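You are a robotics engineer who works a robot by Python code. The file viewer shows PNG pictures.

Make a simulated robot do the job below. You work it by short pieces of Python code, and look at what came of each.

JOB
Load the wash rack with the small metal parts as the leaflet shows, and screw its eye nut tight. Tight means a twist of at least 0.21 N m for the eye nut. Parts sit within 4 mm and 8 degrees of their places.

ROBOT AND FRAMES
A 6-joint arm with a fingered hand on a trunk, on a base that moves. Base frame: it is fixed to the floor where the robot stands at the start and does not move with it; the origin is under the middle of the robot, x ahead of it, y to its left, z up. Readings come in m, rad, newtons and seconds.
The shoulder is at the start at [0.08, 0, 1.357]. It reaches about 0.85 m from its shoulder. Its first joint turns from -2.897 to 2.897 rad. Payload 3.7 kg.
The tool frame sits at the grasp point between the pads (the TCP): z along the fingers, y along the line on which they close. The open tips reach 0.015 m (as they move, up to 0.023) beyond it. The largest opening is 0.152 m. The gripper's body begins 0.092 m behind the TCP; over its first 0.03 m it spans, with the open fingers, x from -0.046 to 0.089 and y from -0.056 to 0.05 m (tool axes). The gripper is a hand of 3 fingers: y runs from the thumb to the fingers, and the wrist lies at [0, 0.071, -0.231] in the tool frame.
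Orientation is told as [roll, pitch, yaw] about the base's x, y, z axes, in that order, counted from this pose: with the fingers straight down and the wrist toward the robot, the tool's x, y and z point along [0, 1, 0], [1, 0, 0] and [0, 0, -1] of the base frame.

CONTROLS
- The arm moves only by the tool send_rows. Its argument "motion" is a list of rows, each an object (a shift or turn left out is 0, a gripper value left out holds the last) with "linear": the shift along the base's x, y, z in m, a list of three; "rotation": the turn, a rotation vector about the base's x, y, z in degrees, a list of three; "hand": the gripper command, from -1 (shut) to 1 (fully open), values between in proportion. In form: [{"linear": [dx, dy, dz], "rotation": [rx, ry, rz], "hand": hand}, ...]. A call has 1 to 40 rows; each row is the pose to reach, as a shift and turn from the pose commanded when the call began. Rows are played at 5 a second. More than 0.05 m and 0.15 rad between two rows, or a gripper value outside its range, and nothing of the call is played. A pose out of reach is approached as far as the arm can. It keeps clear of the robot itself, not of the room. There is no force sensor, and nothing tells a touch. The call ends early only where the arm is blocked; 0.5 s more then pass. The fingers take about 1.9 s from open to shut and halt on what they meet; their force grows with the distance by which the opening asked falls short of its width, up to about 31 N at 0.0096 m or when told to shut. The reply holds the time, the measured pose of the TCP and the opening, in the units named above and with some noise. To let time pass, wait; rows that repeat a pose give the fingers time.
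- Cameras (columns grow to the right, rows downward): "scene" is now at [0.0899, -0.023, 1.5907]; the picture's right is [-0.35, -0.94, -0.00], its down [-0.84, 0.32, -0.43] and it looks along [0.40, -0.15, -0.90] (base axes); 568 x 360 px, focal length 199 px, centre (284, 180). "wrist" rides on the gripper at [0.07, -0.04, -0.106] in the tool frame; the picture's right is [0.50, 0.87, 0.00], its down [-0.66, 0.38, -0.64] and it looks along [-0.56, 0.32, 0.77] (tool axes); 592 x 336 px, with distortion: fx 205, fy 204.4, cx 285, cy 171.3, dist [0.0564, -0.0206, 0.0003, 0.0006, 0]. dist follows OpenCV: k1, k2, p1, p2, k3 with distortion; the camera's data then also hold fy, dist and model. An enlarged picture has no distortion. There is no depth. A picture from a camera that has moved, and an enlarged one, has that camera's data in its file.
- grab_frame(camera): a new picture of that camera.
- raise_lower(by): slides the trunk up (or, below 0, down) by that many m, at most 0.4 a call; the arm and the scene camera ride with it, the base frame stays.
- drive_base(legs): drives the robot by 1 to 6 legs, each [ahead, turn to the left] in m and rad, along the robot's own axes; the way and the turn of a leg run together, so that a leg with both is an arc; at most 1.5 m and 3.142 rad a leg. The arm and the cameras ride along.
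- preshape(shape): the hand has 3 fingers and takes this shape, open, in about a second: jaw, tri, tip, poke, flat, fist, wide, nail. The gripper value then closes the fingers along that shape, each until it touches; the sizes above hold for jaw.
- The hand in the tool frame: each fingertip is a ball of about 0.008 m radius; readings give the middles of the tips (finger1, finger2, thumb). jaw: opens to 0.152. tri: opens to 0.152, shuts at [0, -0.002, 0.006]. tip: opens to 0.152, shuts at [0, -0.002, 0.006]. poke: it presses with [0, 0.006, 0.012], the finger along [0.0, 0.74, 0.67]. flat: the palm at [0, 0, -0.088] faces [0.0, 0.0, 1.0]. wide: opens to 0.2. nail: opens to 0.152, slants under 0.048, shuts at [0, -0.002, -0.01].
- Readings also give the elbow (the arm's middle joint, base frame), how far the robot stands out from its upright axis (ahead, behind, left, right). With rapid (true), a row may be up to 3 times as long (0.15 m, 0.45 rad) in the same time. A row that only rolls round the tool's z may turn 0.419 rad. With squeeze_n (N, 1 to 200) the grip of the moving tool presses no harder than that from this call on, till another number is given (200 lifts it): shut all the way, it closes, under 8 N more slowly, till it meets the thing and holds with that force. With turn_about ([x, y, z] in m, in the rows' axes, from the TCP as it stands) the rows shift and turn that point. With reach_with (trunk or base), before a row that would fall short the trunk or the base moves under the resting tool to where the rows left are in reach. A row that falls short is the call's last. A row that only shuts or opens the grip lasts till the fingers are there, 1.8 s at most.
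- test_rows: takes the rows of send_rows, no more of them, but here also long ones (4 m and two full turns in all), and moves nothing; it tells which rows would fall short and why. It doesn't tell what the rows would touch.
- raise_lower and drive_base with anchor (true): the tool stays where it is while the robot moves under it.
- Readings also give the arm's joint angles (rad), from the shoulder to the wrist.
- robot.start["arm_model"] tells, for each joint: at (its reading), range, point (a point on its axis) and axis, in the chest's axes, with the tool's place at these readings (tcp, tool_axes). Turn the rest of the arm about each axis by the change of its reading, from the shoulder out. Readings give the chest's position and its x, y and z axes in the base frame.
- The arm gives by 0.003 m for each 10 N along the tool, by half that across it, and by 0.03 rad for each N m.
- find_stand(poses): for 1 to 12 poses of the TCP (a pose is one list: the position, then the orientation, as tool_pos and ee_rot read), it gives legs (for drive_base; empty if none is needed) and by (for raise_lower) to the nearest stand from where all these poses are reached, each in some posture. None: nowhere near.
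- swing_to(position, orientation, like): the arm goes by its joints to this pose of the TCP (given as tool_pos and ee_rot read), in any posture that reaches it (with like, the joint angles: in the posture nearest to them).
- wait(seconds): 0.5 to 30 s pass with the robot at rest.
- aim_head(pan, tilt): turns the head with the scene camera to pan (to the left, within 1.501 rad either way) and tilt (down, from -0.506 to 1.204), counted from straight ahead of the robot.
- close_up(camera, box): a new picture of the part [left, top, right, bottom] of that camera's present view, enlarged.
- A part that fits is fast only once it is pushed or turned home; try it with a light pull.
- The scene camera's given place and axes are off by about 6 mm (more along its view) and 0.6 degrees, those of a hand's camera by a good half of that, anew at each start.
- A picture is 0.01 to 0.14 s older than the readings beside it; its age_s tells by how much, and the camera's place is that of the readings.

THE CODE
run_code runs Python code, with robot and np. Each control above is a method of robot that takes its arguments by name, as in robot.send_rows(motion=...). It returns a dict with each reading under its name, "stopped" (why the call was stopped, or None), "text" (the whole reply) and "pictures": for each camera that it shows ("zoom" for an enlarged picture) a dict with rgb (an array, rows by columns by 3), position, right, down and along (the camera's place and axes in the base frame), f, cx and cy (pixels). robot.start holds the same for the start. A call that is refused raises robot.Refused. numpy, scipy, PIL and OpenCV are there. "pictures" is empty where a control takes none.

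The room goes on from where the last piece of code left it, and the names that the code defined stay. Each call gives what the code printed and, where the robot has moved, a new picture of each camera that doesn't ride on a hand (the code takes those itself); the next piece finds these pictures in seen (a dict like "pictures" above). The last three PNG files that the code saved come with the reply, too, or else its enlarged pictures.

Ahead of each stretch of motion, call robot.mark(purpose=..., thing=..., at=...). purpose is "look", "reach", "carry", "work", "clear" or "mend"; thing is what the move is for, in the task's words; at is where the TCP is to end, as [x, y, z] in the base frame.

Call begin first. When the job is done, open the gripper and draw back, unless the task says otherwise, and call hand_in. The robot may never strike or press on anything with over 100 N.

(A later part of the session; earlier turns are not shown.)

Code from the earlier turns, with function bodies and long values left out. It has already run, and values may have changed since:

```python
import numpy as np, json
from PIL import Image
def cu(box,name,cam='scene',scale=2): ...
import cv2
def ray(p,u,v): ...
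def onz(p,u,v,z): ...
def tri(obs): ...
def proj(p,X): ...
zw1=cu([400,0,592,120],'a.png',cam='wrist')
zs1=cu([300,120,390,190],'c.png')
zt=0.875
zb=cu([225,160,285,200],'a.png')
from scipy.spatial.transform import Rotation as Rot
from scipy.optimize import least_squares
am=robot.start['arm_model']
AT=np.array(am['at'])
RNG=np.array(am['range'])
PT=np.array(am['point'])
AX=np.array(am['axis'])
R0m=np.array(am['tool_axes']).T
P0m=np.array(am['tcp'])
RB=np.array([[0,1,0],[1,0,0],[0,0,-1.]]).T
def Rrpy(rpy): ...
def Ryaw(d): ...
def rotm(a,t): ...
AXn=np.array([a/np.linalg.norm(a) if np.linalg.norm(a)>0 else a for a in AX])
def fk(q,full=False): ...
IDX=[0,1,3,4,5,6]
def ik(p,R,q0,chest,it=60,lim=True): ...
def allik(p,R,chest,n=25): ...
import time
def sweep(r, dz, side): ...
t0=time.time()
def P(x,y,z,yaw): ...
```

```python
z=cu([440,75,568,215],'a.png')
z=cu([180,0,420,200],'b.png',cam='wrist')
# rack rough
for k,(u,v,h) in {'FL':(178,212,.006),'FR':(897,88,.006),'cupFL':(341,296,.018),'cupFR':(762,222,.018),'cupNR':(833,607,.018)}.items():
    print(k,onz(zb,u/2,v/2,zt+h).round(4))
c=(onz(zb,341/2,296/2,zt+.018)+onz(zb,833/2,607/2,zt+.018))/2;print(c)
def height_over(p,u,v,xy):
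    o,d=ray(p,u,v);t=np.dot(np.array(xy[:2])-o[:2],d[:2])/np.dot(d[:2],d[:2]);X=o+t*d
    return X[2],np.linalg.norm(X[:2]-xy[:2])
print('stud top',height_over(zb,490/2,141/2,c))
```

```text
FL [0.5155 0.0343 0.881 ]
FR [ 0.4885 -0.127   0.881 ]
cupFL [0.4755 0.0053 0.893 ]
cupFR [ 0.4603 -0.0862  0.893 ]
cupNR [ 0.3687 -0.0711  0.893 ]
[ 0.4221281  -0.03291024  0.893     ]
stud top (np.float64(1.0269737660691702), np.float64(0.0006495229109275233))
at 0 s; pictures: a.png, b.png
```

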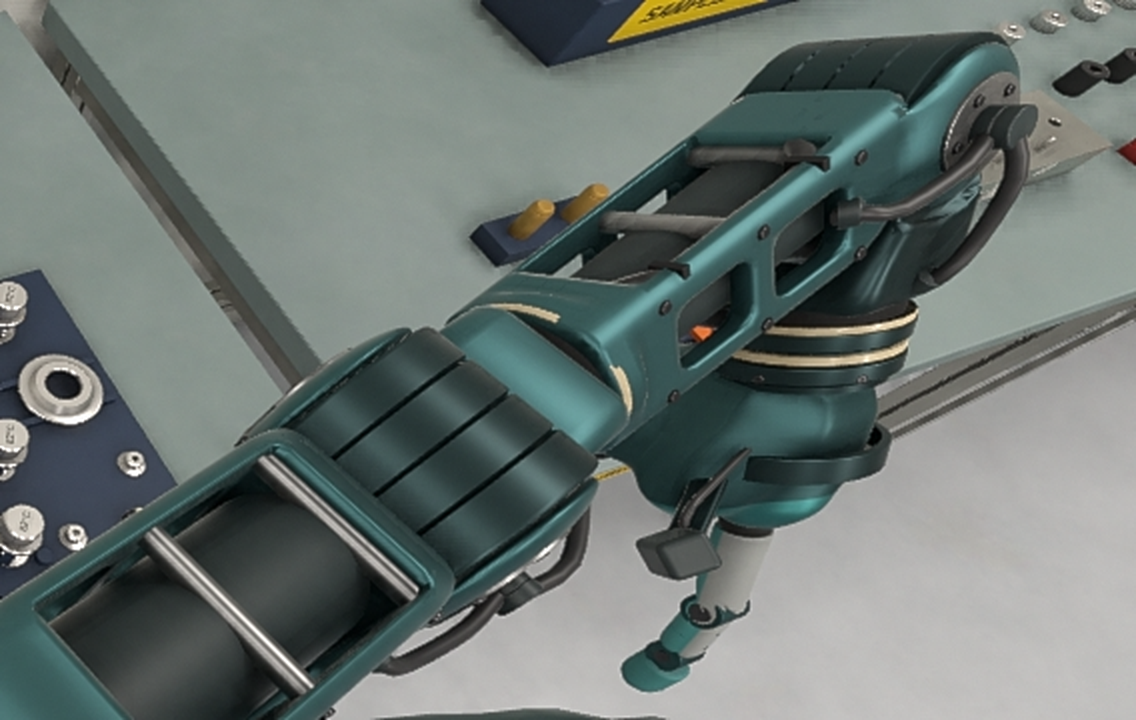

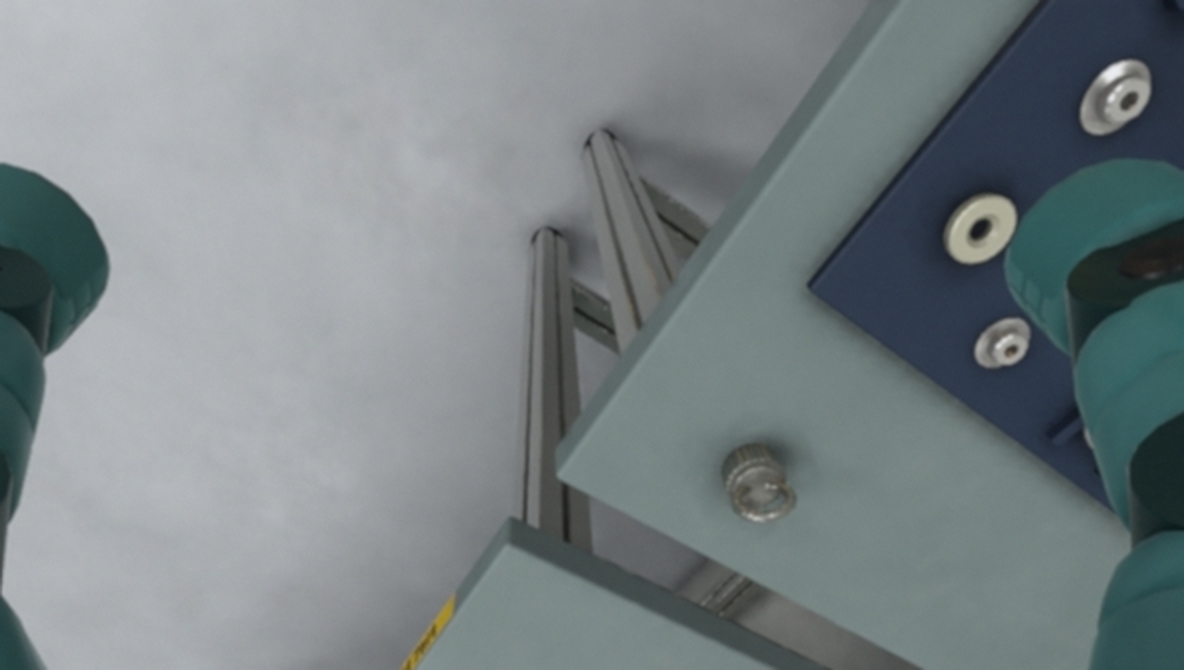

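```python
p0=np.array(robot.start['tool_pos'])
for ang in (-80,-95,-110,-120):
  for r_,z_ in ((0.48,0.84),(0.55,0.84),(0.48,1.0),(0.36,0.85)):
    tgt=np.array([0.08+r_*np.cos(np.radians(ang)),r_*np.sin(np.radians(ang)),z_])
    yaw=ang+135
    r=robot.test_rows(motion=[{'linear':list(tgt-p0),'rotation':[0,0,yaw]}])
    print(ang,r_,z_,r['text'][:300].replace('\n',' | '))
```

```text
-80 0.48 0.84 every row is in reach | fingertips at the last pose, as now bent (base frame): [[0.128, -0.396, 0.834], [0.247, -0.48, 0.834], [0.115, -0.541, 0.834]]
-80 0.55 0.84 every row is in reach | fingertips at the last pose, as now bent (base frame): [[0.14, -0.465, 0.834], [0.259, -0.549, 0.834], [0.127, -0.61, 0.834]]
-80 0.48 1.0 every row is in reach | fingertips at the last pose, as now bent (base frame): [[0.128, -0.396, 0.994], [0.247, -0.48, 0.994], [0.115, -0.541, 0.994]]
-80 0.36 0.85 every row is in reach | fingertips at the last pose, as now bent (base frame): [[0.107, -0.278, 0.844], [0.226, -0.362, 0.844], [0.094, -0.423, 0.844]]
-95 0.48 0.84 every row is in reach | fingertips at the last pose, as now bent (base frame): [[0.023, -0.395, 0.834], [0.117, -0.507, 0.834], [-0.026, -0.532, 0.834]]
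-95 0.55 0.84 every row is in reach | fingertips at the last pose, as now bent (base frame): [[0.017, -0.465, 0.834], [0.111, -0.576, 0.834], [-0.032, -0.601, 0.834]]
-95 0.48 1.0 every row is in reach | fingertips at the last pose, as now bent (base frame): [[0.023, -0.395, 0.994], [0.117, -0.507, 0.994], [-0.026, -0.532, 0.994]]
-95 0.36 0.85 every row is in reach | fingertips at the last pose, as now bent (base frame): [[0.034, -0.275, 0.844], [0.128, -0.387, 0.844], [-0.016, -0.412, 0.844]]
-110 0.48 0.84 every row is in reach | fingertips at the last pose, as now bent (base frame): [[-0.077, -0.367, 0.834], [-0.015, -0.499, 0.834], [-0.16, -0.486, 0.834]]
-110 0.55 0.84 every row is in reach | fingertips at the last pose, as now bent (base frame): [[-0.101, -0.432, 0.834], [-0.039, -0.565, 0.834], [-0.184, -0.552, 0.834]]
-110 0.48 1.0 every row is in reach | fingertips at the last pose, as now bent (base frame): [[-0.077, -0.367, 0.994], [-0.015, -0.499, 0.994], [-0.16, -0.486, 0.994]]
-110 0.36 0.85 every row is in reach | fingertips at the last pose, as now bent (base frame): [[-0.036, -0.254, 0.844], [0.026, -0.386, 0.844], [-0.119, -0.373, 0.844]]
-120 0.48 0.84 every row is in reach | fingertips at the last pose, as now bent (base frame): [[-0.138, -0.334, 0.834], [-0.101, -0.475, 0.834], [-0.241, -0.437, 0.834]]
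-120 0.55 0.84 every row is in reach | fingertips at the last pose, as now bent (base frame): [[-0.173, -0.394, 0.834], [-0.136, -0.536, 0.834], [-0.276, -0.498, 0.834]]
-120 0.48 1.0 every row is in reach | fingertips at the last pose, as now bent (base frame): [[-0.138, -0.334, 0.994], [-0.101, -0.475, 0.994], [-0.241, -0.437, 0.994]]
-120 0.36 0.85 would fall short: row 1 (row 1: joint 5 at its end (1 is at the shoulder); short by 0.382 m and 0.227 rad; another posture of the arm reaches the last pose; with reach_with the robot looks for a place from which the rows are in reach) | fingertips at the last pose, as now bent (base frame): [[-0.078,
at 0 s; pictures: scene
```

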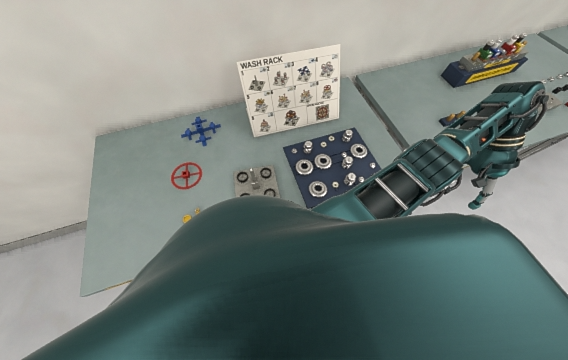

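```python
zs2=cu([280,140,340,180],'a.png')
zs3=cu([295,170,355,210],'b.png')
zs4=cu([175,195,235,235],'c.png')
for k,(u,v,zz) in {'thA':(193,246,.924),'thB':(609,127,.924),'thC':(609,408,.924),'thD':(639,581,.924),'ring1':(429,190,.886),'ring2':(348,252,.886),'ring3':(470,664,.886),'cap1':(47,305,.888),'cap2':(564,345,.888),'cap3':(860,454,.888),'cap4':(742,601,.888),'d1':(152,473,.893),'d2':(346,417,.893),'d3':(716,306,.893),'d4':(292,697,.893)}.items():
    print(k,onz(zs1,u/2,v/2,zz).round(3))
print('ring4',onz(zw1,173/2,400/2,.886).round(3))
```

```text
thA [ 0.506 -0.287  0.924]
thB [ 0.5   -0.47   0.924]
thC [ 0.382 -0.405  0.924]
thD [ 0.313 -0.379  0.924]
ring1 [ 0.521 -0.408  0.886]
ring2 [ 0.504 -0.362  0.886]
ring3 [ 0.317 -0.323  0.886]
cap1 [ 0.523 -0.234  0.888]
cap2 [ 0.43  -0.423  0.888]
cap3 [ 0.343 -0.508  0.888]
cap4 [ 0.303 -0.431  0.888]
d1 [ 0.432 -0.241  0.893]
d2 [ 0.429 -0.323  0.893]
d3 [ 0.423 -0.487  0.893]
d4 [ 0.326 -0.252  0.893]
ring4 [ 0.3   -0.488  0.886]
at 0 s; pictures: a.png, b.png, c.png
```

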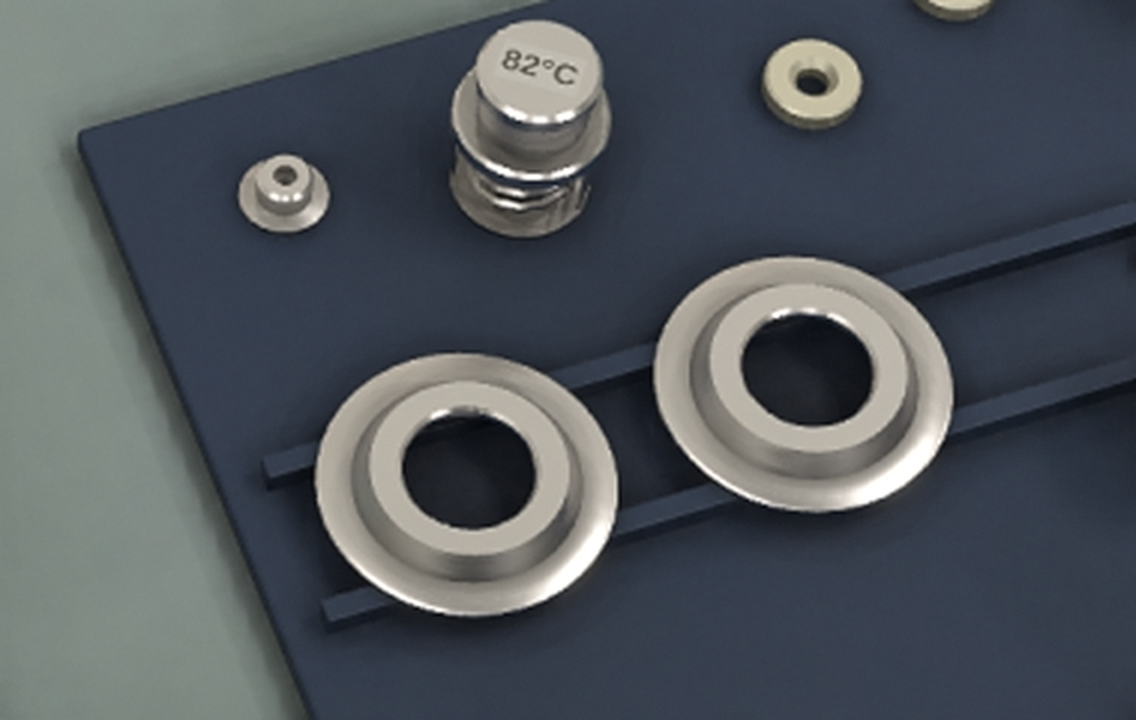

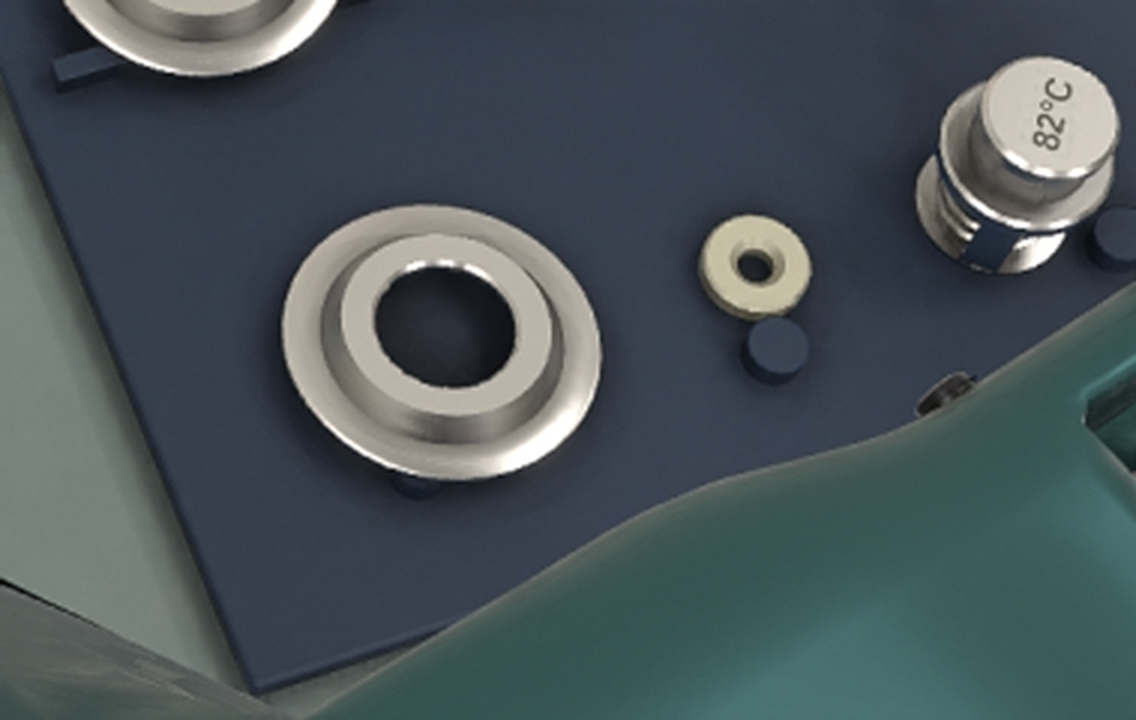

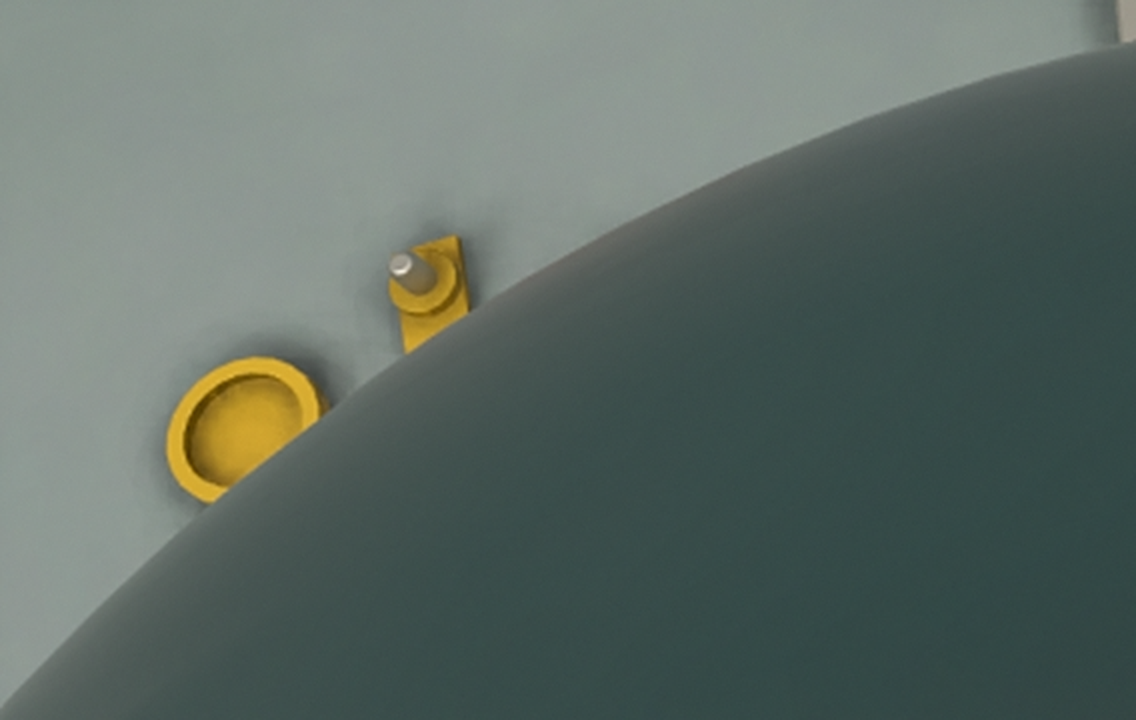

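```python
import pickle,os
c40,s40=np.cos(np.radians(40)),np.sin(np.radians(40));c30,s30=np.cos(np.pi/6),0.5
MR=np.array([[0.5,c30,0],[-c40*c30,c40*s30,-s40],[-s40*c30,s40*s30,c40]]).T   # cols right,down,along in tool
MP=np.array([0.0697,-0.0402,-0.106])
def camR(p):
    M=np.array([p['right'],p['down'],p['along']]).T
    U,_,Vt=np.linalg.svd(M);return U@Vt
def toolpose(p):
    R=camR(p)@MR.T;return np.array(p['position'])-R@MP,R
def rpy(R): return np.degrees(Rot.from_matrix(R@RB.T).as_euler('xyz'))
LOG=[];PICS={}
def now():
    w=robot.grab_frame(camera='wrist')['pictures']['wrist']
    return toolpose(w)
ST={'hand':1.0}
def hv(w): return float(np.clip(2*w/0.152-1,-1,1))
def show(r):
    p,R=now()
    LOG.append((np.array(r['tool_pos']),np.array(r['ee_rot']),p,R))
    print('t',r['time_s'],'stopped',r['stopped'],'| tcp',p.round(4),'rpy',rpy(R).round(2),'| read',r['tool_pos'],'w',r['gripper_width'],'chest z',r['chest position'][2])
    ST['last']=r
    return p,R
def plan(p0,R0,wps,blend=0.04,vmax=1.0,vend=0.25,vstart=0.35,lin=0.045,ang=0.135):
    # wps: list of (pos,R); returns poses on a rounded polyline with a speed ramp
    Ps=[np.array(p0)]+[np.array(w[0],float) for w in wps];Rs=[R0]+[w[1] for w in wps]
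    rv=[np.zeros(3)]+[Rot.from_matrix(R@R0.T).as_rotvec() for R in Rs[1:]]
    V=[np.r_[p,v] for p,v in zip(Ps,rv)]
    pts=[V[0]]
    for i in range(1,len(V)-1):
        la=np.linalg.norm(V[i][:3]-V[i-1][:3])+1e-9;lb=np.linalg.norm(V[i+1][:3]-V[i][:3])+1e-9
        b=blend[i-1] if hasattr(blend,'__len__') else blend
        A=V[i]+(V[i-1]-V[i])*min(0.5 if i>1 else 0.9,b/la);B=V[i]+(V[i+1]-V[i])*min(0.5 if i<len(V)-2 else 0.9,b/lb)
        for t in np.linspace(0,1,15): pts.append((1-t)**2*A+2*t*(1-t)*V[i]+t*t*B)
    pts.append(V[-1]);pts=np.array(pts)
    d=np.diff(pts,axis=0);s=np.r_[0,np.cumsum(np.maximum(np.linalg.norm(d[:,:3],axis=1)/lin,np.linalg.norm(d[:,3:],axis=1)/ang)+1e-9)]
    L=s[-1]
    for n in range(1,200):
        st=np.array([min(vmax,vstart+0.3*k,vend+0.3*(n-1-k)) for k in range(n)])
        if st.sum()>=L:break
    ss=np.cumsum(st)*L/st.sum()
    return np.array([[np.interp(x,s,pts[:,j]) for j in range(6)] for x in ss])
def mkrows(p0,path,h0=None,h1=None,hspan=(0,1)):
    rows=[];n=len(path)
    for k,v in enumerate(path):
        row={'linear':[float(x) for x in v[:3]-p0],'rotation':[float(x) for x in np.degrees(v[3:])]}
        if h1 is not None:
            t=np.clip(((k+1)/n-hspan[0])/(hspan[1]-hspan[0]),0,1)
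            if t>0: row['hand']=float(h0+(h1-h0)*t)
        rows.append(row)
    return rows
def go(wps,width=None,hspan=(0,1),test=True,base=None,dry=False,sq=None,**kw):
    p0,R0=base if base is not None else now()
    wps=[(w[0],Ryaw(w[1]) if np.isscalar(w[1]) else w[1]) for w in wps]
    path=plan(p0,R0,wps,**kw)
    rows=mkrows(p0,path,ST['hand'],None if width is None else hv(width),hspan)
    if test or dry:
        t=robot.test_rows(motion=rows)['text']
        if dry or not t.startswith('every row'):
            print(len(rows),'rows; TEST:',t[:500]);return None
    a={} if sq is None else {'squeeze_n':sq}
    r=robot.send_rows(motion=rows,**a)
    if width is not None: ST['hand']=hv(width)
    p,R=show(r)
    print('   rows',len(rows),'err mm',((p-np.array(wps[-1][0]))*1000).round(1),'deg',np.degrees(Rot.from_matrix(R@wps[-1][1].T).as_rotvec()).round(2))
    return r
print(now()[0],rpy(now()[1]))
robot.mark(purpose='reach',thing='thermostat',at=[0.506,-0.287,0.925])
r=robot.raise_lower(by=0.063);show(r)
r=go([([0.30,-0.434,1.125],72)],width=0.06)
```

```text
[ 0.15698522 -0.57875285  1.07339506] [-0.07574183 -0.00402413 -0.01822666]
t 1.4 stopped None | tcp [ 0.1585 -0.5771  1.1375] rpy [-0.07 -0.06  0.  ] | read [0.1564, -0.5785, 1.1371] w 0.1518 chest z 1.4196
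t 4.2 stopped None | tcp [ 0.2985 -0.4345  1.1251] rpy [-0.17  0.22 71.86] | read [0.2998, -0.4348, 1.1247] w 0.0568 chest z 1.4195
   rows 12 err mm [-1.5 -0.5  0.1] deg [-0.26 -0.09 -0.13]
at 4 s; pictures: scene
```

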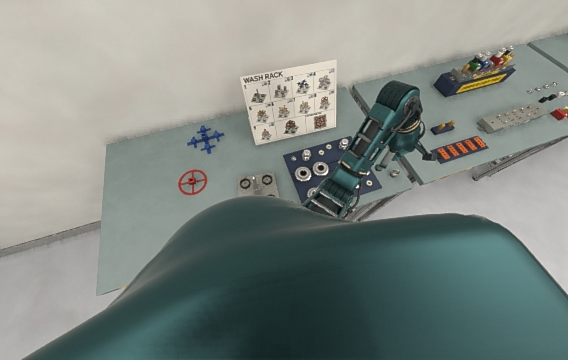

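```python
for i in range(4):
    g=robot.grab_frame(camera='wrist');w=g['pictures']['wrist'];p,R=toolpose(w);print(p.round(4),rpy(R).round(2),w['age_s'])
print([k for k in g.keys()]);print(g['text'])
print(ST['last']['text'])
Image.fromarray(w['rgb']).resize((1184,672),Image.LANCZOS).save('a.png')
```

```text
[ 0.2985 -0.4345  1.1251] [-0.17  0.22 71.86] 0.04
[ 0.2985 -0.4345  1.1251] [-0.17  0.22 71.86] 0.04
[ 0.2985 -0.4345  1.1251] [-0.17  0.22 71.86] 0.04
[ 0.2985 -0.4345  1.1251] [-0.17  0.22 71.86] 0.04
['stopped', 'text', 'taken', 'pictures']
taken
time_s: 4.2
tool_pos: [0.2998, -0.4348, 1.1247]
ee_rot: [-0.002, 0.003, 1.255]
gripper_width: 0.0568
shape: jaw
fingertips: [[0.0298, 0.0181, 0.0047], [-0.0299, 0.0176, 0.005], [0.0, -0.036, 0.0057]]
joint angles: [0.99, 0.682, 0.0, 1.758, -0.562, -1.899, -2.578]
elbow: [0.2135, -0.201, 1.1772]
joints allow a turn about the tool's z of: [0.349, -0.524]
trunk travel left (down, up): [-0.781, 0.059]
robot x, y, heading: [0.0027, -0.0013, 0.002]
stands out: [0.373, 0.268, 0.304, 0.51]
chest position: [-0.0002, -0.0, 1.4195]
chest axes: [[1.0, 0.0, -0.0001], [0.0, 1.0, 0.0], [0.0001, 0.0, 1.0]]
head pan, tilt: [-0.363, 1.122]
at 4 s; pictures: a.png
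```

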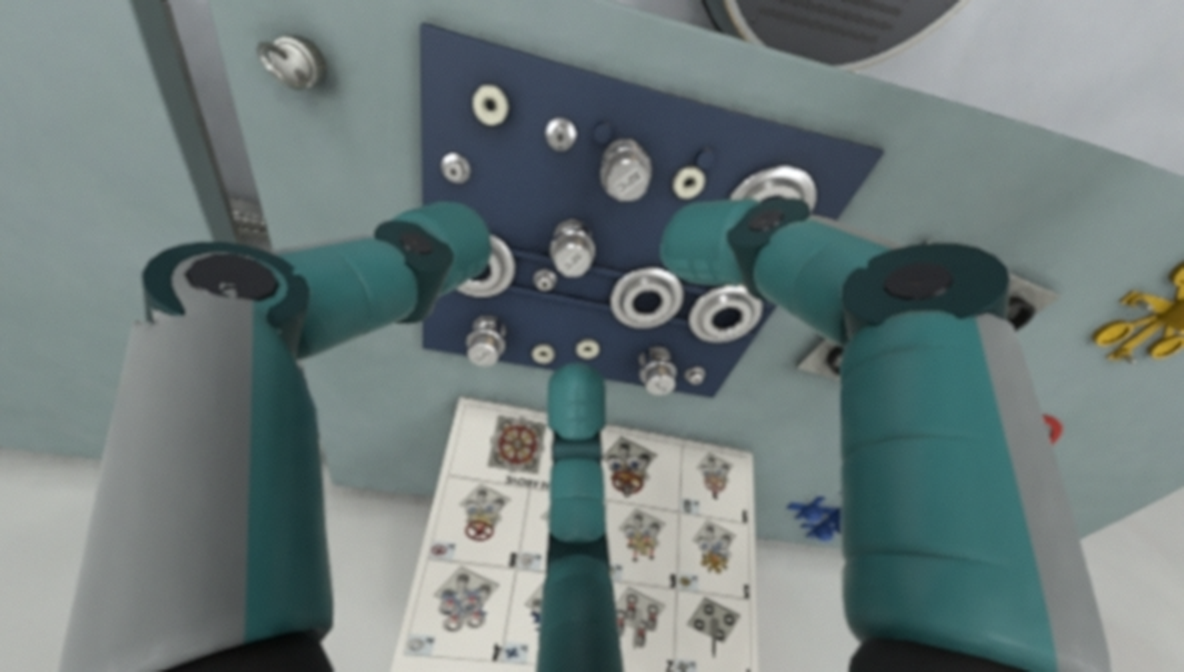

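```python
from scipy.ndimage import map_coordinates,gaussian_filter
from PIL import ImageDraw
HE=np.zeros(6)  # wrist cam correction: dt (cam axes), dr
def cal(p,he=None,dv=None):
    he=HE if he is None else he
    R=camR(p);pos=np.array(p['position'])
    if dv is not None:
        tp=pos-R@MR.T@MP;Q=Rot.from_rotvec(dv[3:]).as_matrix()
        pos=tp+dv[:3]+Q@(pos-tp);R=Q@R
    q=dict(p);q['position']=pos+R@he[:3];R2=R@Rot.from_rotvec(he[3:]).as_matrix()
    q['right'],q['down'],q['along']=R2.T
    return q
def zoom_at(X,rad,cam='wrist',w=None,corr=cal):
    w=w or robot.grab_frame(camera=cam)['pictures'][cam]
    H,W=w['rgb'].shape[:2]
    wc=corr(w);u,v=proj(wc,X)[0];d=np.dot(np.array(X)-wc['position'],wc['along'])
    if not(0<u<W and 0<v<H) or d<0: return None
    hh=max(H/12,rad*w['f']/d);hw=hh*W/H
    hh=min(hh,H/2);hw=min(hw,W/2)
    u=np.clip(u,hw,W-hw);v=np.clip(v,hh,H-hh)
    return robot.close_up(camera=cam,box=[int(round(u-hw)),int(round(v-hh)),int(round(u+hw)),int(round(v+hh))])['pictures']['zoom']
def circ(c,r,n=72,a=None):
    a=np.linspace(0,2*np.pi,n,endpoint=False) if a is None else a
    return np.array(c)+r*np.stack([np.cos(a),np.sin(a),0*a],1)
def rays(p,uv):
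    x=(uv[:,0]-p['cx'])/p['f'];y=(uv[:,1]-p['cy'])/p['f']
    return np.array(p['along'])+x[:,None]*np.array(p['right'])+y[:,None]*np.array(p['down'])
def hit(p,uv,z):
    d=rays(p,np.atleast_2d(np.array(uv,float)));o=np.array(p['position']);return o+d*((z-o[2])/d[:,2])[:,None]
def rectify(p,c,half,res=0.0001,up=0):
    # top view of plane z=c[2]; picture up = +x, left = +y
    n=int(round(2*half/res));g=(np.arange(n)+0.5)*res-half
    X=np.stack([c[0]-g[:,None]+0*g[None,:],c[1]-g[None,:]+0*g[:,None],c[2]+np.zeros((n,n))],-1).reshape(-1,3)
    uv=proj(p,X).reshape(n,n,2).astype(np.float32)-0.5
    return cv2.remap(p['rgb'],uv[...,0],uv[...,1],cv2.INTER_CUBIC)
def edges(p,c,r,win,pol=0,n=90,arc=None,sig=0.8):
    a=np.linspace(0,2*np.pi,n,endpoint=False) if arc is None else np.linspace(arc[0],arc[1],n)
    t=np.linspace(-win,win,41)
    X=np.array(c)+(r+t)[None,:,None]*np.stack([np.cos(a),np.sin(a),0*a],1)[:,None,:]
    uv=proj(p,X.reshape(-1,3)).reshape(n,len(t),2)
    im=p['rgb'].astype(float);H,W=im.shape[:2]
    pr=np.stack([map_coordinates(gaussian_filter(im[...,k],sig),[uv[...,1]-.5,uv[...,0]-.5],order=1,mode='nearest') for k in range(3)],-1)
    g=np.gradient(pr,axis=1)
    s=np.linalg.norm(g,axis=2) if pol==0 else pol*g.sum(2)
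    s=gaussian_filter(s,(0,1.0))
    out=[];st=[]
    for i in range(n):
        j=s[i,1:-1].argmax()+1
        if j<=1 or j>=len(t)-2 or s[i,j]<=0: continue
        den=s[i,j-1]-2*s[i,j]+s[i,j+1];dj=0.5*(s[i,j-1]-s[i,j+1])/den if den<0 else 0
        q=uv[i,j]+dj*(uv[i,j+1]-uv[i,j-1])/2
        if 2<q[0]<W-2 and 2<q[1]<H-2: out.append(q);st.append(s[i,j])
    out=np.array(out);st=np.array(st)
    return out[st>0.25*np.median(st)]
def fitcirc(p,c,r,wins=(0.002,0.0008,0.0005),pol=0,arc=None,fixr=False,tol=0.00015):
    c=np.array(c,float)
    for win in wins:
        uv=edges(p,c,r,win,pol,arc=arc);X=hit(p,uv,c[2])[:,:2]
        rs=np.random.RandomState(0);best=(-1,None)
        for k in range(200):
            S=X[rs.choice(len(X),3,replace=False)]
            try: sol=np.linalg.solve(np.c_[2*S,np.ones(3)],(S**2).sum(1))
            except: continue
            rr=np.sqrt(max(1e-12,sol[2]+sol[0]**2+sol[1]**2))
            if abs(rr-r)>(0.0004 if fixr else win): continue
            m=(np.abs(np.linalg.norm(X-sol[:2],axis=1)-rr)<tol).sum()
            if m>best[0]:best=(m,np.r_[sol[:2],rr])
        x0=best[1] if best[1] is not None else np.r_[c[:2],r]
        f=lambda x:(np.linalg.norm(X-x[:2],axis=1)-(r if fixr else x[2]))/tol
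        s=least_squares(f,x0,loss='cauchy',x_scale=1e-3);c[:2]=s.x[:2]
        if not fixr:r=s.x[2]
        inl=np.abs(s.fun)<1.7
    return c,r,uv[inl]
def draw(p,curves=(),pts=(),scale=2):
    im=Image.fromarray(p['rgb']);im=im.resize((im.width*scale,im.height*scale),Image.BICUBIC);d=ImageDraw.Draw(im)
    cols=['red','lime','cyan','magenta','yellow','orange']
    for i,X in enumerate(curves):
        for u,v in proj(p,X)*scale: d.ellipse([u-.8,v-.8,u+.8,v+.8],fill=cols[i%6])
    for uv in pts:
        for u,v in np.atleast_2d(uv)*scale: d.ellipse([u-1,v-1,u+1,v+1],fill='lime')
    return im
def sheet(ims,name,cols=3,w=None):
    ims=[Image.fromarray(i) if isinstance(i,np.ndarray) else i for i in ims]
    if w: ims=[i.resize((w,int(i.height*w/i.width)),Image.LANCZOS) for i in ims]
    W=max(i.width for i in ims);H=max(i.height for i in ims);rows=(len(ims)+cols-1)//cols
    S=Image.new('RGB',(W*min(cols,len(ims)),H*rows))
    for k,i in enumerate(ims):S.paste(i,((k%cols)*W,(k//cols)*H))
    S.save(name)
OBJ={'thA':[.507,-.288,.924],'thB':[.501,-.471,.924],'thC':[.383,-.406,.924],'thD':[.314,-.380,.924],
'ring1':[.522,-.409,.886],'ring2':[.505,-.363,.886],'ring3':[.318,-.324,.886],'ring4':[.300,-.488,.886],
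'cap1':[.524,-.235,.888],'cap2':[.431,-.424,.888],'cap3':[.345,-.509,.888],'cap4':[.304,-.432,.888],
'd1':[.433,-.242,.893],'d2':[.430,-.324,.893],'d3':[.424,-.488,.893],'d4':[.327,-.253,.893],'nut':[.304,-.621,.9]}
V1={}
t0=time.time()
for k,X in OBJ.items():
    V1[k]=zoom_at(X,0.02,w=w)
print(time.time()-t0)
V1['full']=w
ks=[k for k in OBJ if V1[k] is not None]
sheet([rectify(V1[k],OBJ[k],0.035,0.00025) for k in ks],'a.png',cols=5)
sheet([V1[k]['rgb'] for k in ('thD','ring4','cap4','nut')],'b.png',cols=2)
```

```text
15.088429927825928
at 4 s; pictures: a.png, b.png
```

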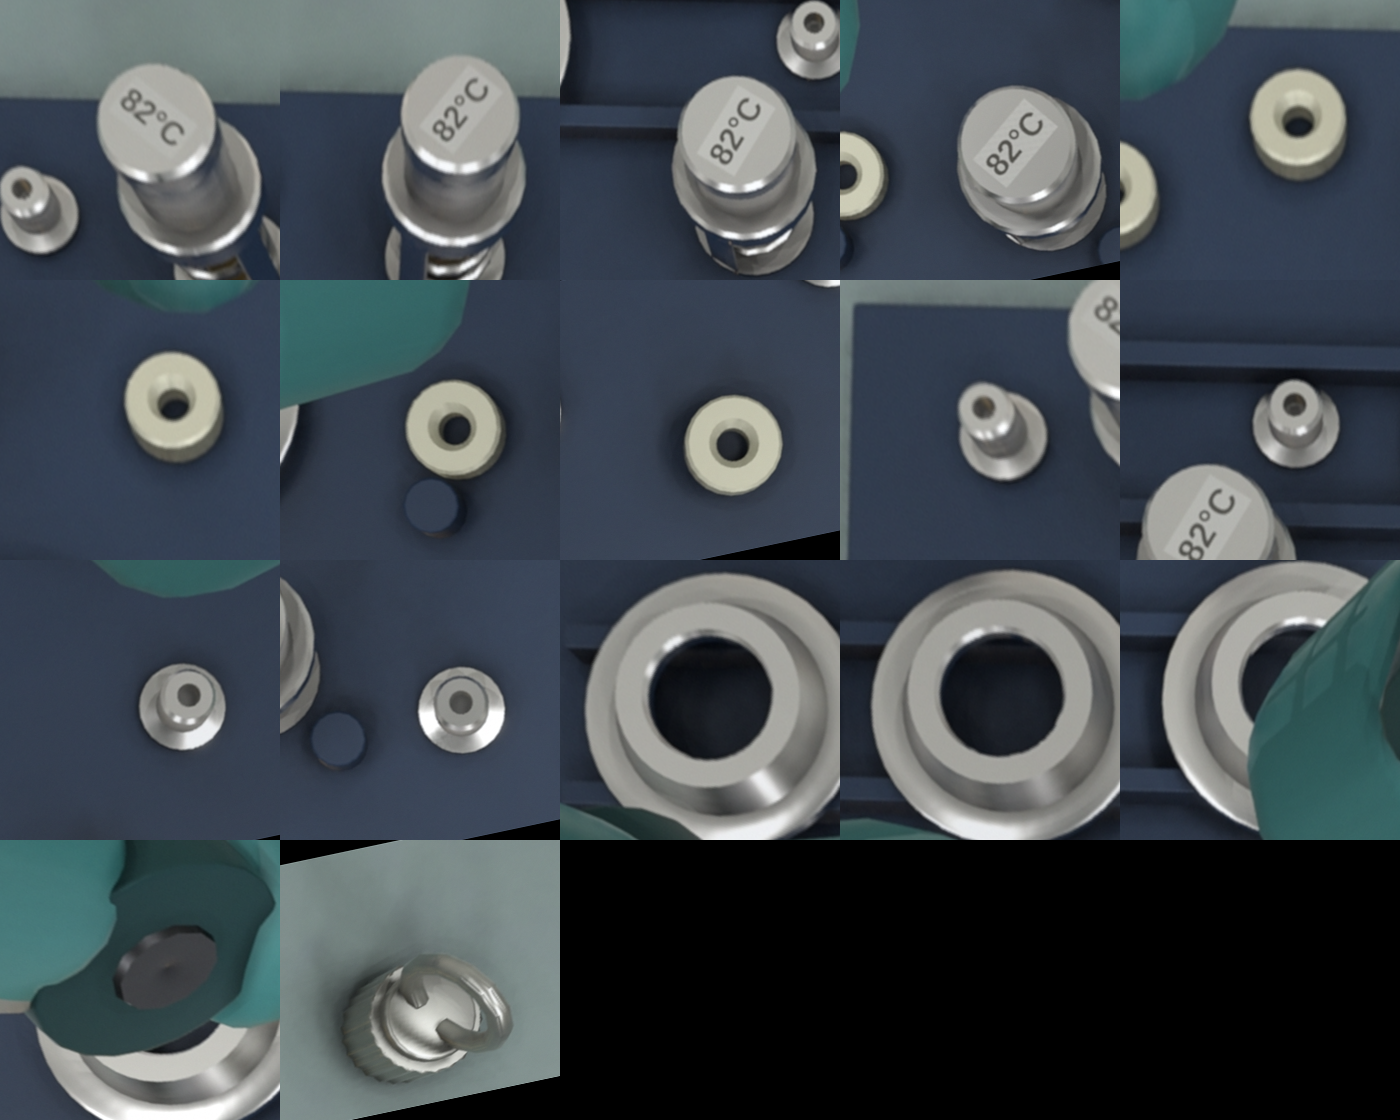

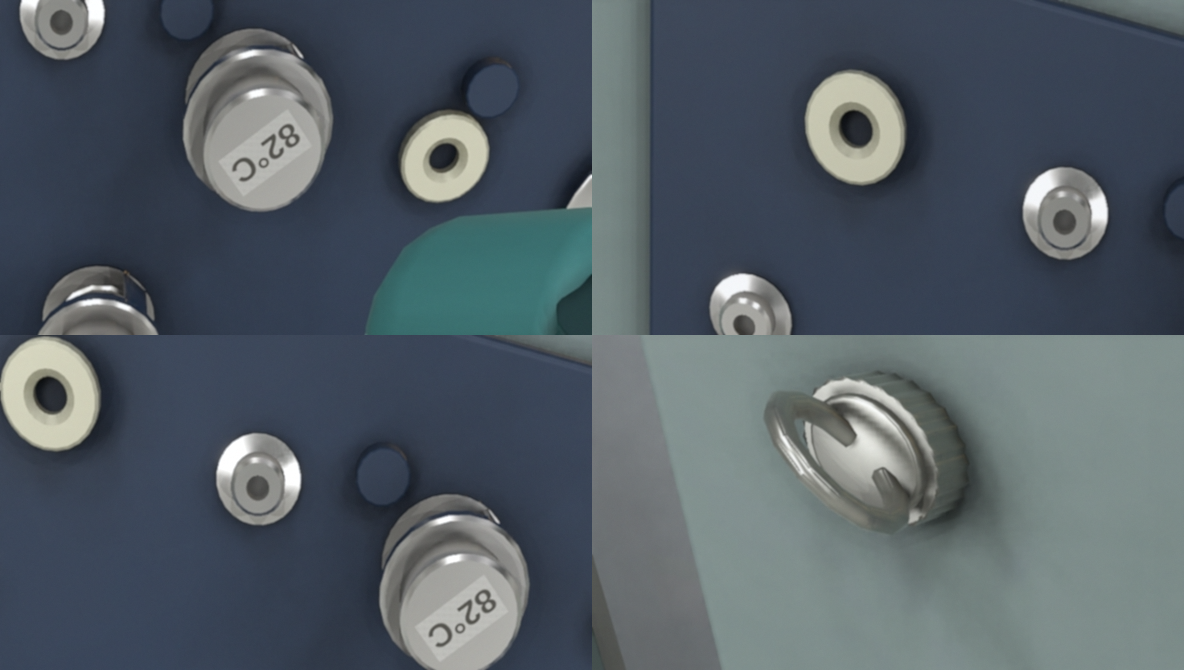

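```python
OBS=[]  # (view, kind, name, pic(no rgb), uv, r/depth info)
def strip(p): return {k:v for k,v in p.items() if k!='rgb'}
def addobs(view,name,p,uv,kind='wrist',w=1.0):
    global OBS
    OBS=[o for o in OBS if not(o[0]==view and o[2]==name)]
    OBS.append((view,kind,name,strip(p),np.array(uv,float),w))
def tile2w(c,px,py,half=0.035,res=0.00025): return np.array([c[0]+half-py*res,c[1]+half-px*res,c[2]])
picks={'thA':(156,121,.0147),'thB':(180,114,.0147),'thC':(177,134,.0147),'thD':(176,145,.0147),'ring1':(177,116,.012),'ring2':(172,120,.012),'ring3':(173,148,.012),'ring4':(173,163,.012),'cap1':(144,127,.0027),'cap2':(175,125,.0027),'cap3':(188,135,.0027),'cap4':(181,143,.0027),'d1':(147,133,.0228),'d2':(158,130,.0228)}
def rdraw(p,c,r,uv,half,res):
    im=Image.fromarray(rectify(p,c,half,res));d=ImageDraw.Draw(im);n=half/res
    d.ellipse([n-r/res,n-r/res,n+r/res,n+r/res],outline='red');d.line([n-4,n,n+4,n],fill='red');d.line([n,n-4,n,n+4],fill='red')
    if uv is not None and len(uv):
        for X in hit(p,uv,c[2]):
            x=n-(X[1]-c[1])/res;y=n-(X[0]-c[0])/res;d.point([x,y],fill='lime')
    return im
ims=[]
for k,(px,py,r_) in picks.items():
    p=V1[k];c,rr,uv=fitcirc(p,tile2w(OBJ[k],px,py),r_,wins=(0.0008,0.0006))
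    print(k,c.round(4),round(rr*2000,2),len(uv));addobs('V1',k,p,proj(p,c)[0])
    ims.append(rdraw(p,c,rr,uv,rr*1.4+.002,(rr*1.4+.002)/140))
sheet(ims,'a.png',cols=5)
```

```text
thA [ 0.5111 -0.292   0.924 ] 29.61 82
thB [ 0.5072 -0.4811  0.924 ] 29.42 81
thC [ 0.3843 -0.4153  0.924 ] 29.1 65
thD [ 0.3128 -0.3891  0.924 ] 29.48 69
ring1 [ 0.5276 -0.4185  0.886 ] 23.79 88
ring2 [ 0.5098 -0.3711  0.886 ] 23.75 90
ring3 [ 0.316  -0.3324  0.886 ] 23.68 85
ring4 [ 0.294  -0.4964  0.886 ] 24.24 90
cap1 [ 0.527 -0.236  0.888] 5.56 86
cap2 [ 0.4348 -0.4326  0.888 ] 5.62 90
cap3 [ 0.3462 -0.5212  0.888 ] 5.77 90
cap4 [ 0.3034 -0.4422  0.888 ] 5.79 90
d1 [ 0.4342 -0.2439  0.893 ] 46.01 86
d2 [ 0.4321 -0.329   0.893 ] 46.0 86
at 4 s; pictures: a.png
```

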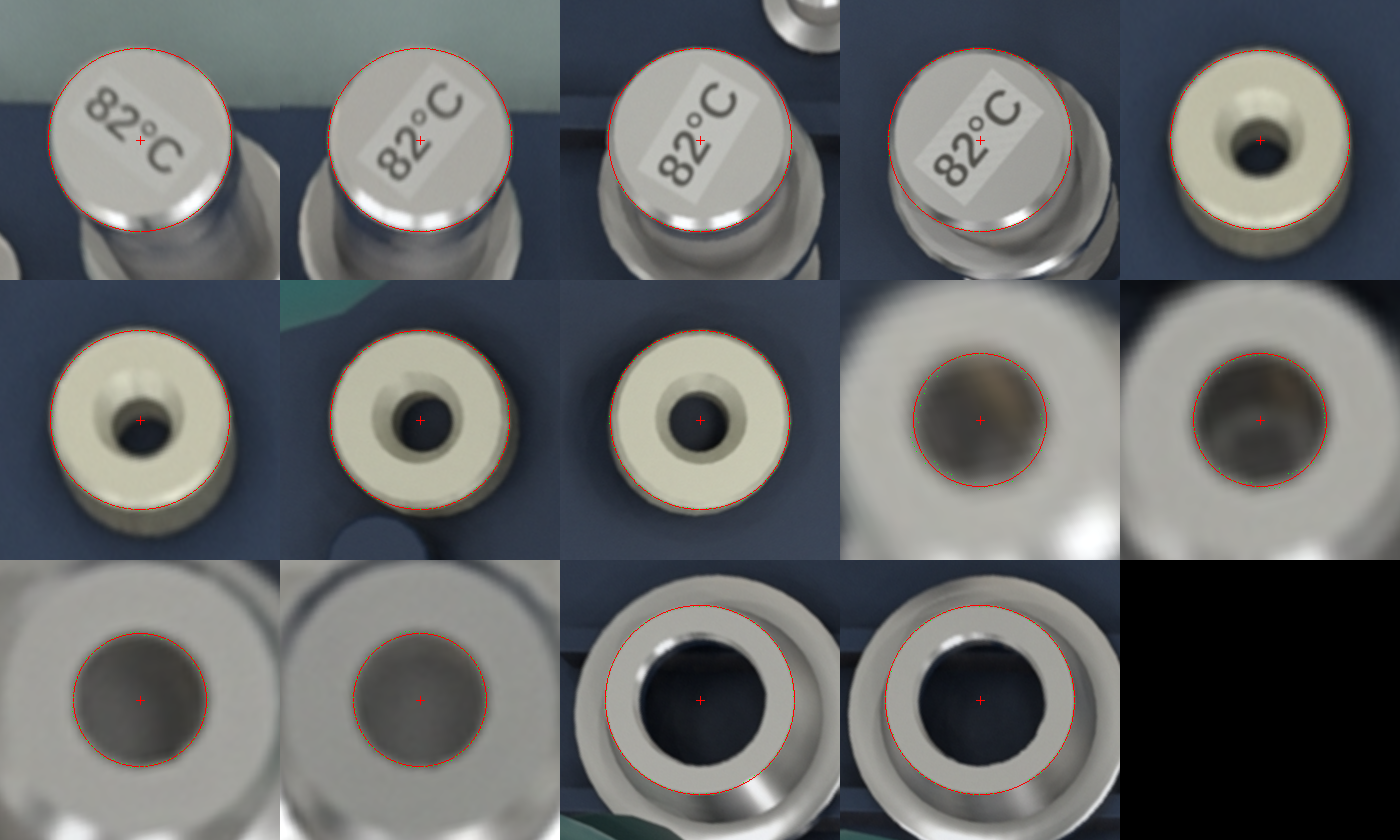

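```python
ims=[]
for k,(u,v,zz,r_) in {'cap4':(404,200,.888,.0028),'cap2':(745,467,.888,.0028),'cap3':(221,590,.888,.0028),'thC':(873,318,.924,.0147),'ring1':(955,590,.886,.012),'ring4':(173,400,.886,.012)}.items():
    c,rr,uv=fitcirc(zw1,onz(zw1,u/2,v/2,zz),r_,wins=(0.001,0.0008),tol=0.0003);addobs('W0',k,zw1,proj(zw1,c)[0],w=0.5)
    print(k,c.round(4),round(rr*2000,2),len(uv));ims.append(rdraw(zw1,c,rr,uv,rr*1.4+.002,(rr*1.4+.002)/100))
for k,(u,v,zz,r_) in {'thA':(193,246,.924,.0147),'thB':(609,127,.924,.0147),'thC':(609,408,.924,.0147),'thD':(639,581,.924,.0147),'ring1':(429,190,.886,.012),'ring2':(348,252,.886,.012),'ring3':(470,664,.886,.012),'cap1':(47,305,.888,.0028),'cap2':(564,345,.888,.0028),'cap3':(860,454,.888,.0028),'cap4':(742,601,.888,.0028),'d1':(152,473,.893,.0228),'d2':(346,417,.893,.0228),'d3':(716,306,.893,.0228)}.items():
    c,rr,uv=fitcirc(zs1,onz(zs1,u/2,v/2,zz),r_,wins=(0.0015,0.0012),tol=0.0004);addobs('S0',k,zs1,proj(zs1,c)[0],kind='scene',w=0.5)
    print(k,c.round(4),round(rr*2000,2),len(uv));ims.append(rdraw(zs1,c,rr,uv,rr*1.4+.002,(rr*1.4+.002)/100))
sheet(ims,'a.png',cols=7)
robot.mark(purpose='reach',thing='thermostat',at=[0.508,-0.29,0.925])
r=robot.drive_base(legs=[[0,1.51],[-0.33,0],[0,-0.463]]);show(r);print(r['text'])
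w=robot.grab_frame(camera='wrist')['pictures']['wrist']
Image.fromarray(w['rgb']).resize((1184,672),Image.LANCZOS).save('b.png')
```

```text
cap4 [ 0.3088 -0.4348  0.888 ] 5.51 90
cap2 [ 0.4399 -0.4253  0.888 ] 5.46 90
cap3 [ 0.3517 -0.5136  0.888 ] 5.3 89
thC [ 0.3894 -0.408   0.924 ] 29.62 90
ring1 [ 0.5309 -0.4118  0.886 ] 23.8 72
ring4 [ 0.3014 -0.4879  0.886 ] 24.25 90
thA [ 0.506 -0.287  0.924] 28.43 81
thB [ 0.4994 -0.4696  0.924 ] 28.49 87
thC [ 0.3817 -0.405   0.924 ] 28.46 83
thD [ 0.3127 -0.379   0.924 ] 28.06 81
ring1 [ 0.5209 -0.4083  0.886 ] 23.12 89
ring2 [ 0.5045 -0.3622  0.886 ] 23.0 90
ring3 [ 0.3167 -0.3227  0.886 ] 22.92 90
cap1 [ 0.5225 -0.2333  0.888 ] 5.06 89
cap2 [ 0.4304 -0.423   0.888 ] 4.82 90
cap3 [ 0.3433 -0.5081  0.888 ] 5.08 90
cap4 [ 0.3029 -0.4312  0.888 ] 5.18 90
d1 [ 0.4324 -0.2411  0.893 ] 44.43 90
d2 [ 0.4292 -0.3233  0.893 ] 44.41 90
d3 [ 0.4228 -0.4874  0.893 ] 44.34 87
t 11.5 stopped None | tcp [ 0.5055 -0.2911  1.1268] rpy [1.8000e-01 1.3000e-01 1.3139e+02] | read [0.5058, -0.2908, 1.1227] w 0.0586 chest z 1.4191
time_s: 11.5
tool_pos: [0.5058, -0.2908, 1.1227]
ee_rot: [0.003, 0.001, 2.291]
gripper_width: 0.0586
shape: jaw
fingertips: [[0.0328, 0.0188, 0.0064], [-0.0332, 0.0187, 0.0075], [0.0006, -0.0384, 0.0059]]
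joint angles: [0.99, 0.686, 0.0, 1.751, -0.565, -1.901, -2.578]
elbow: [0.2631, -0.2464, 1.1806]
trunk travel left (down, up): [-0.78, 0.06]
robot x, y, heading: [-0.0165, -0.3292, 1.041]
stands out: [0.375, 0.268, 0.304, 0.511]
chest position: [-0.0215, -0.3282, 1.4191]
chest axes: [[0.505, 0.8631, -0.0005], [-0.8631, 0.505, -0.0003], [0.0, 0.0006, 1.0]]
head pan, tilt: [-0.363, 1.122]
at 12 s; pictures: scene, a.png, b.png
```

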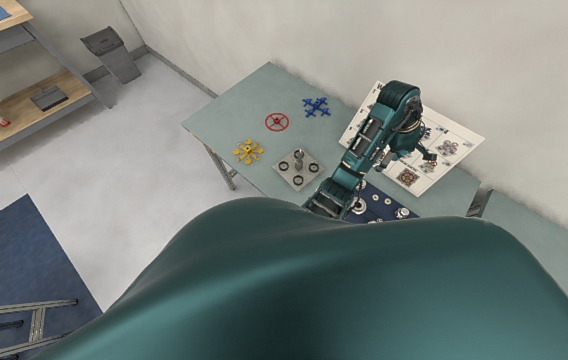

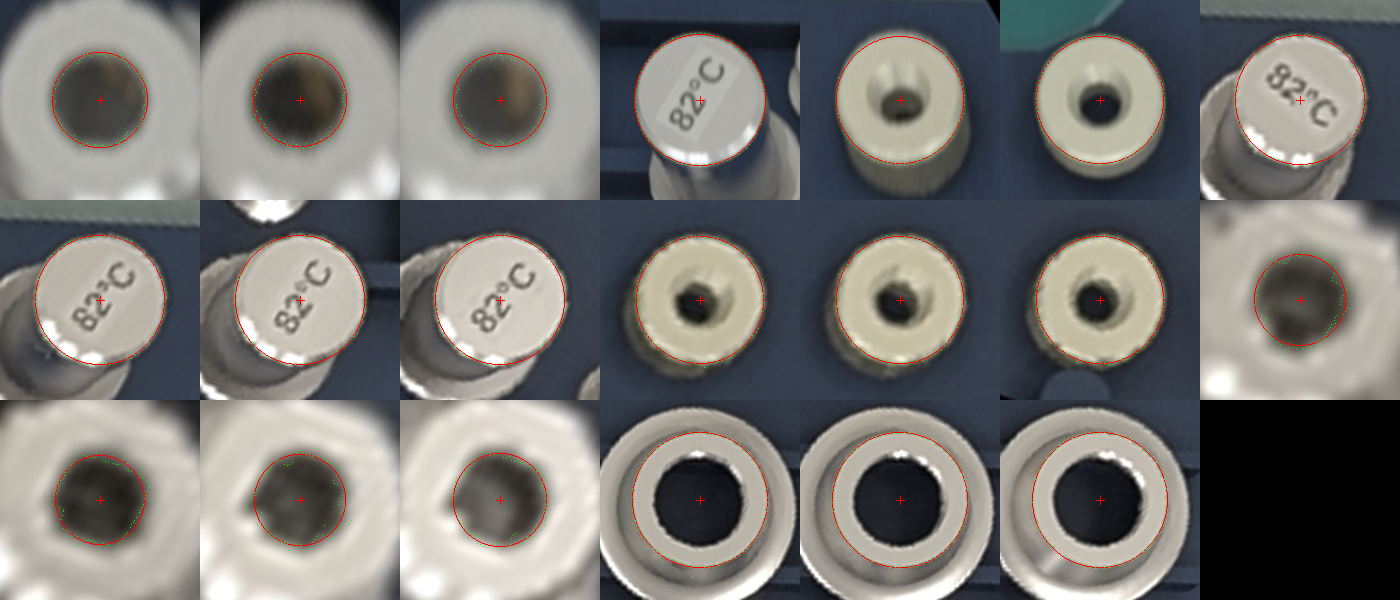

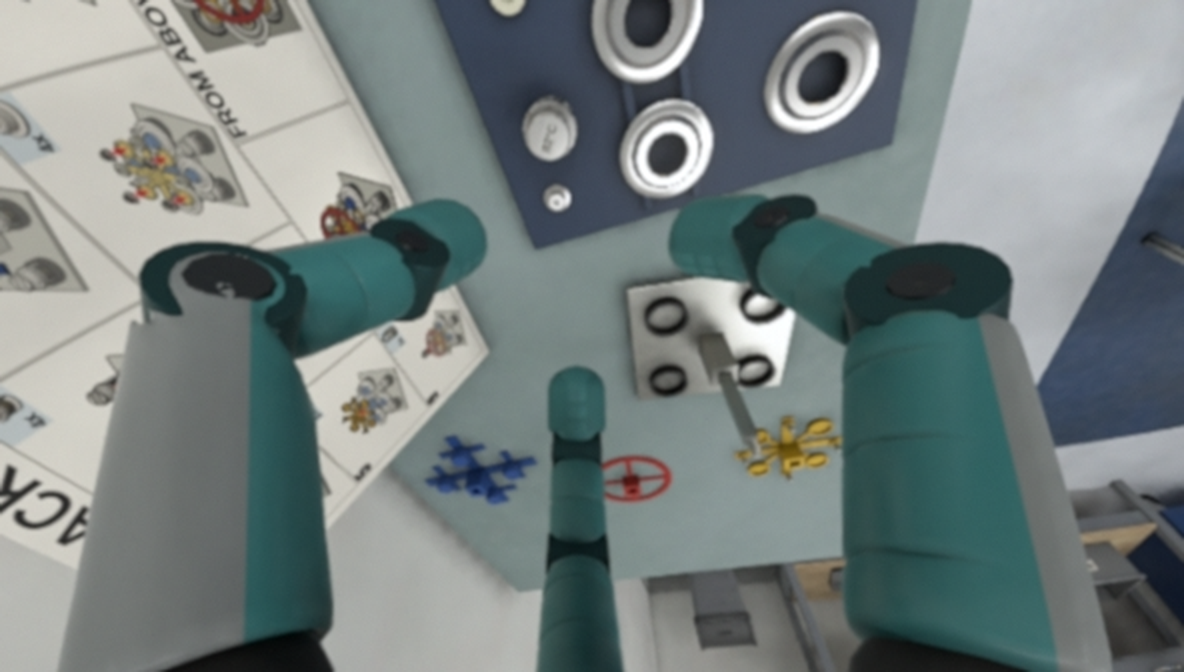

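```python
def fkread(r):
    P,R=fk(np.array(r['joint angles']));C=np.array(r['chest axes']).T
    return np.array(r['chest position'])+C@P,C@R
P_,R_=fkread(ST['last']);print(P_.round(4),rpy(R_).round(2))
rc=np.array([0.4221,-0.0329,0]);ra=np.radians(-9.4)
def rk(x,y,z): return np.array([rc[0]+x*np.cos(ra)-y*np.sin(ra),rc[1]+x*np.sin(ra)+y*np.cos(ra),z])
OBJ.update({'cFL':rk(.0464,.0464,.893),'cFR':rk(.0464,-.0464,.893),'cNL':rk(-.0464,.0464,.893),'cNR':rk(-.0464,-.0464,.893),'stud':rk(0,0,1.027),'blue':[.762,.119,.9],'red':[.565,.213,.89],'yel':[.355,.205,.89]})
V2={'full':w}
for k in ('thA','cap1','d1','d2','d4','cFL','cFR','cNL','cNR','stud','blue','red','yel'): V2[k]=zoom_at(OBJ[k],0.04 if k[0]=='d' else 0.02,w=w)
s=robot.grab_frame(camera='scene')['pictures']['scene'];S2={'full':s}
for k in ('cFL','stud','blue','red','yel','thB','ring1'): S2[k]=zoom_at(OBJ[k] if k!='cFL' else rk(0,0,.92),0.02,cam='scene',w=s,corr=lambda p:p)
ks=['thA','cap1','d1','d2','d4','cFL','cFR','cNL','cNR','stud']
sheet([rectify(V2[k],OBJ[k],0.035,0.00025) for k in ks],'a.png',cols=5)
sheet([S2[k]['rgb'] for k in ('cFL','yel','red','blue')],'b.png',cols=2,w=800)
sheet([V2[k]['rgb'] for k in ('cFL','stud','yel','blue')],'c.png',cols=2,w=800)
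```

```text
[ 0.5042 -0.2906  1.1235] [  0.18   0.16 131.35]
at 12 s; pictures: a.png, b.png, c.png
```

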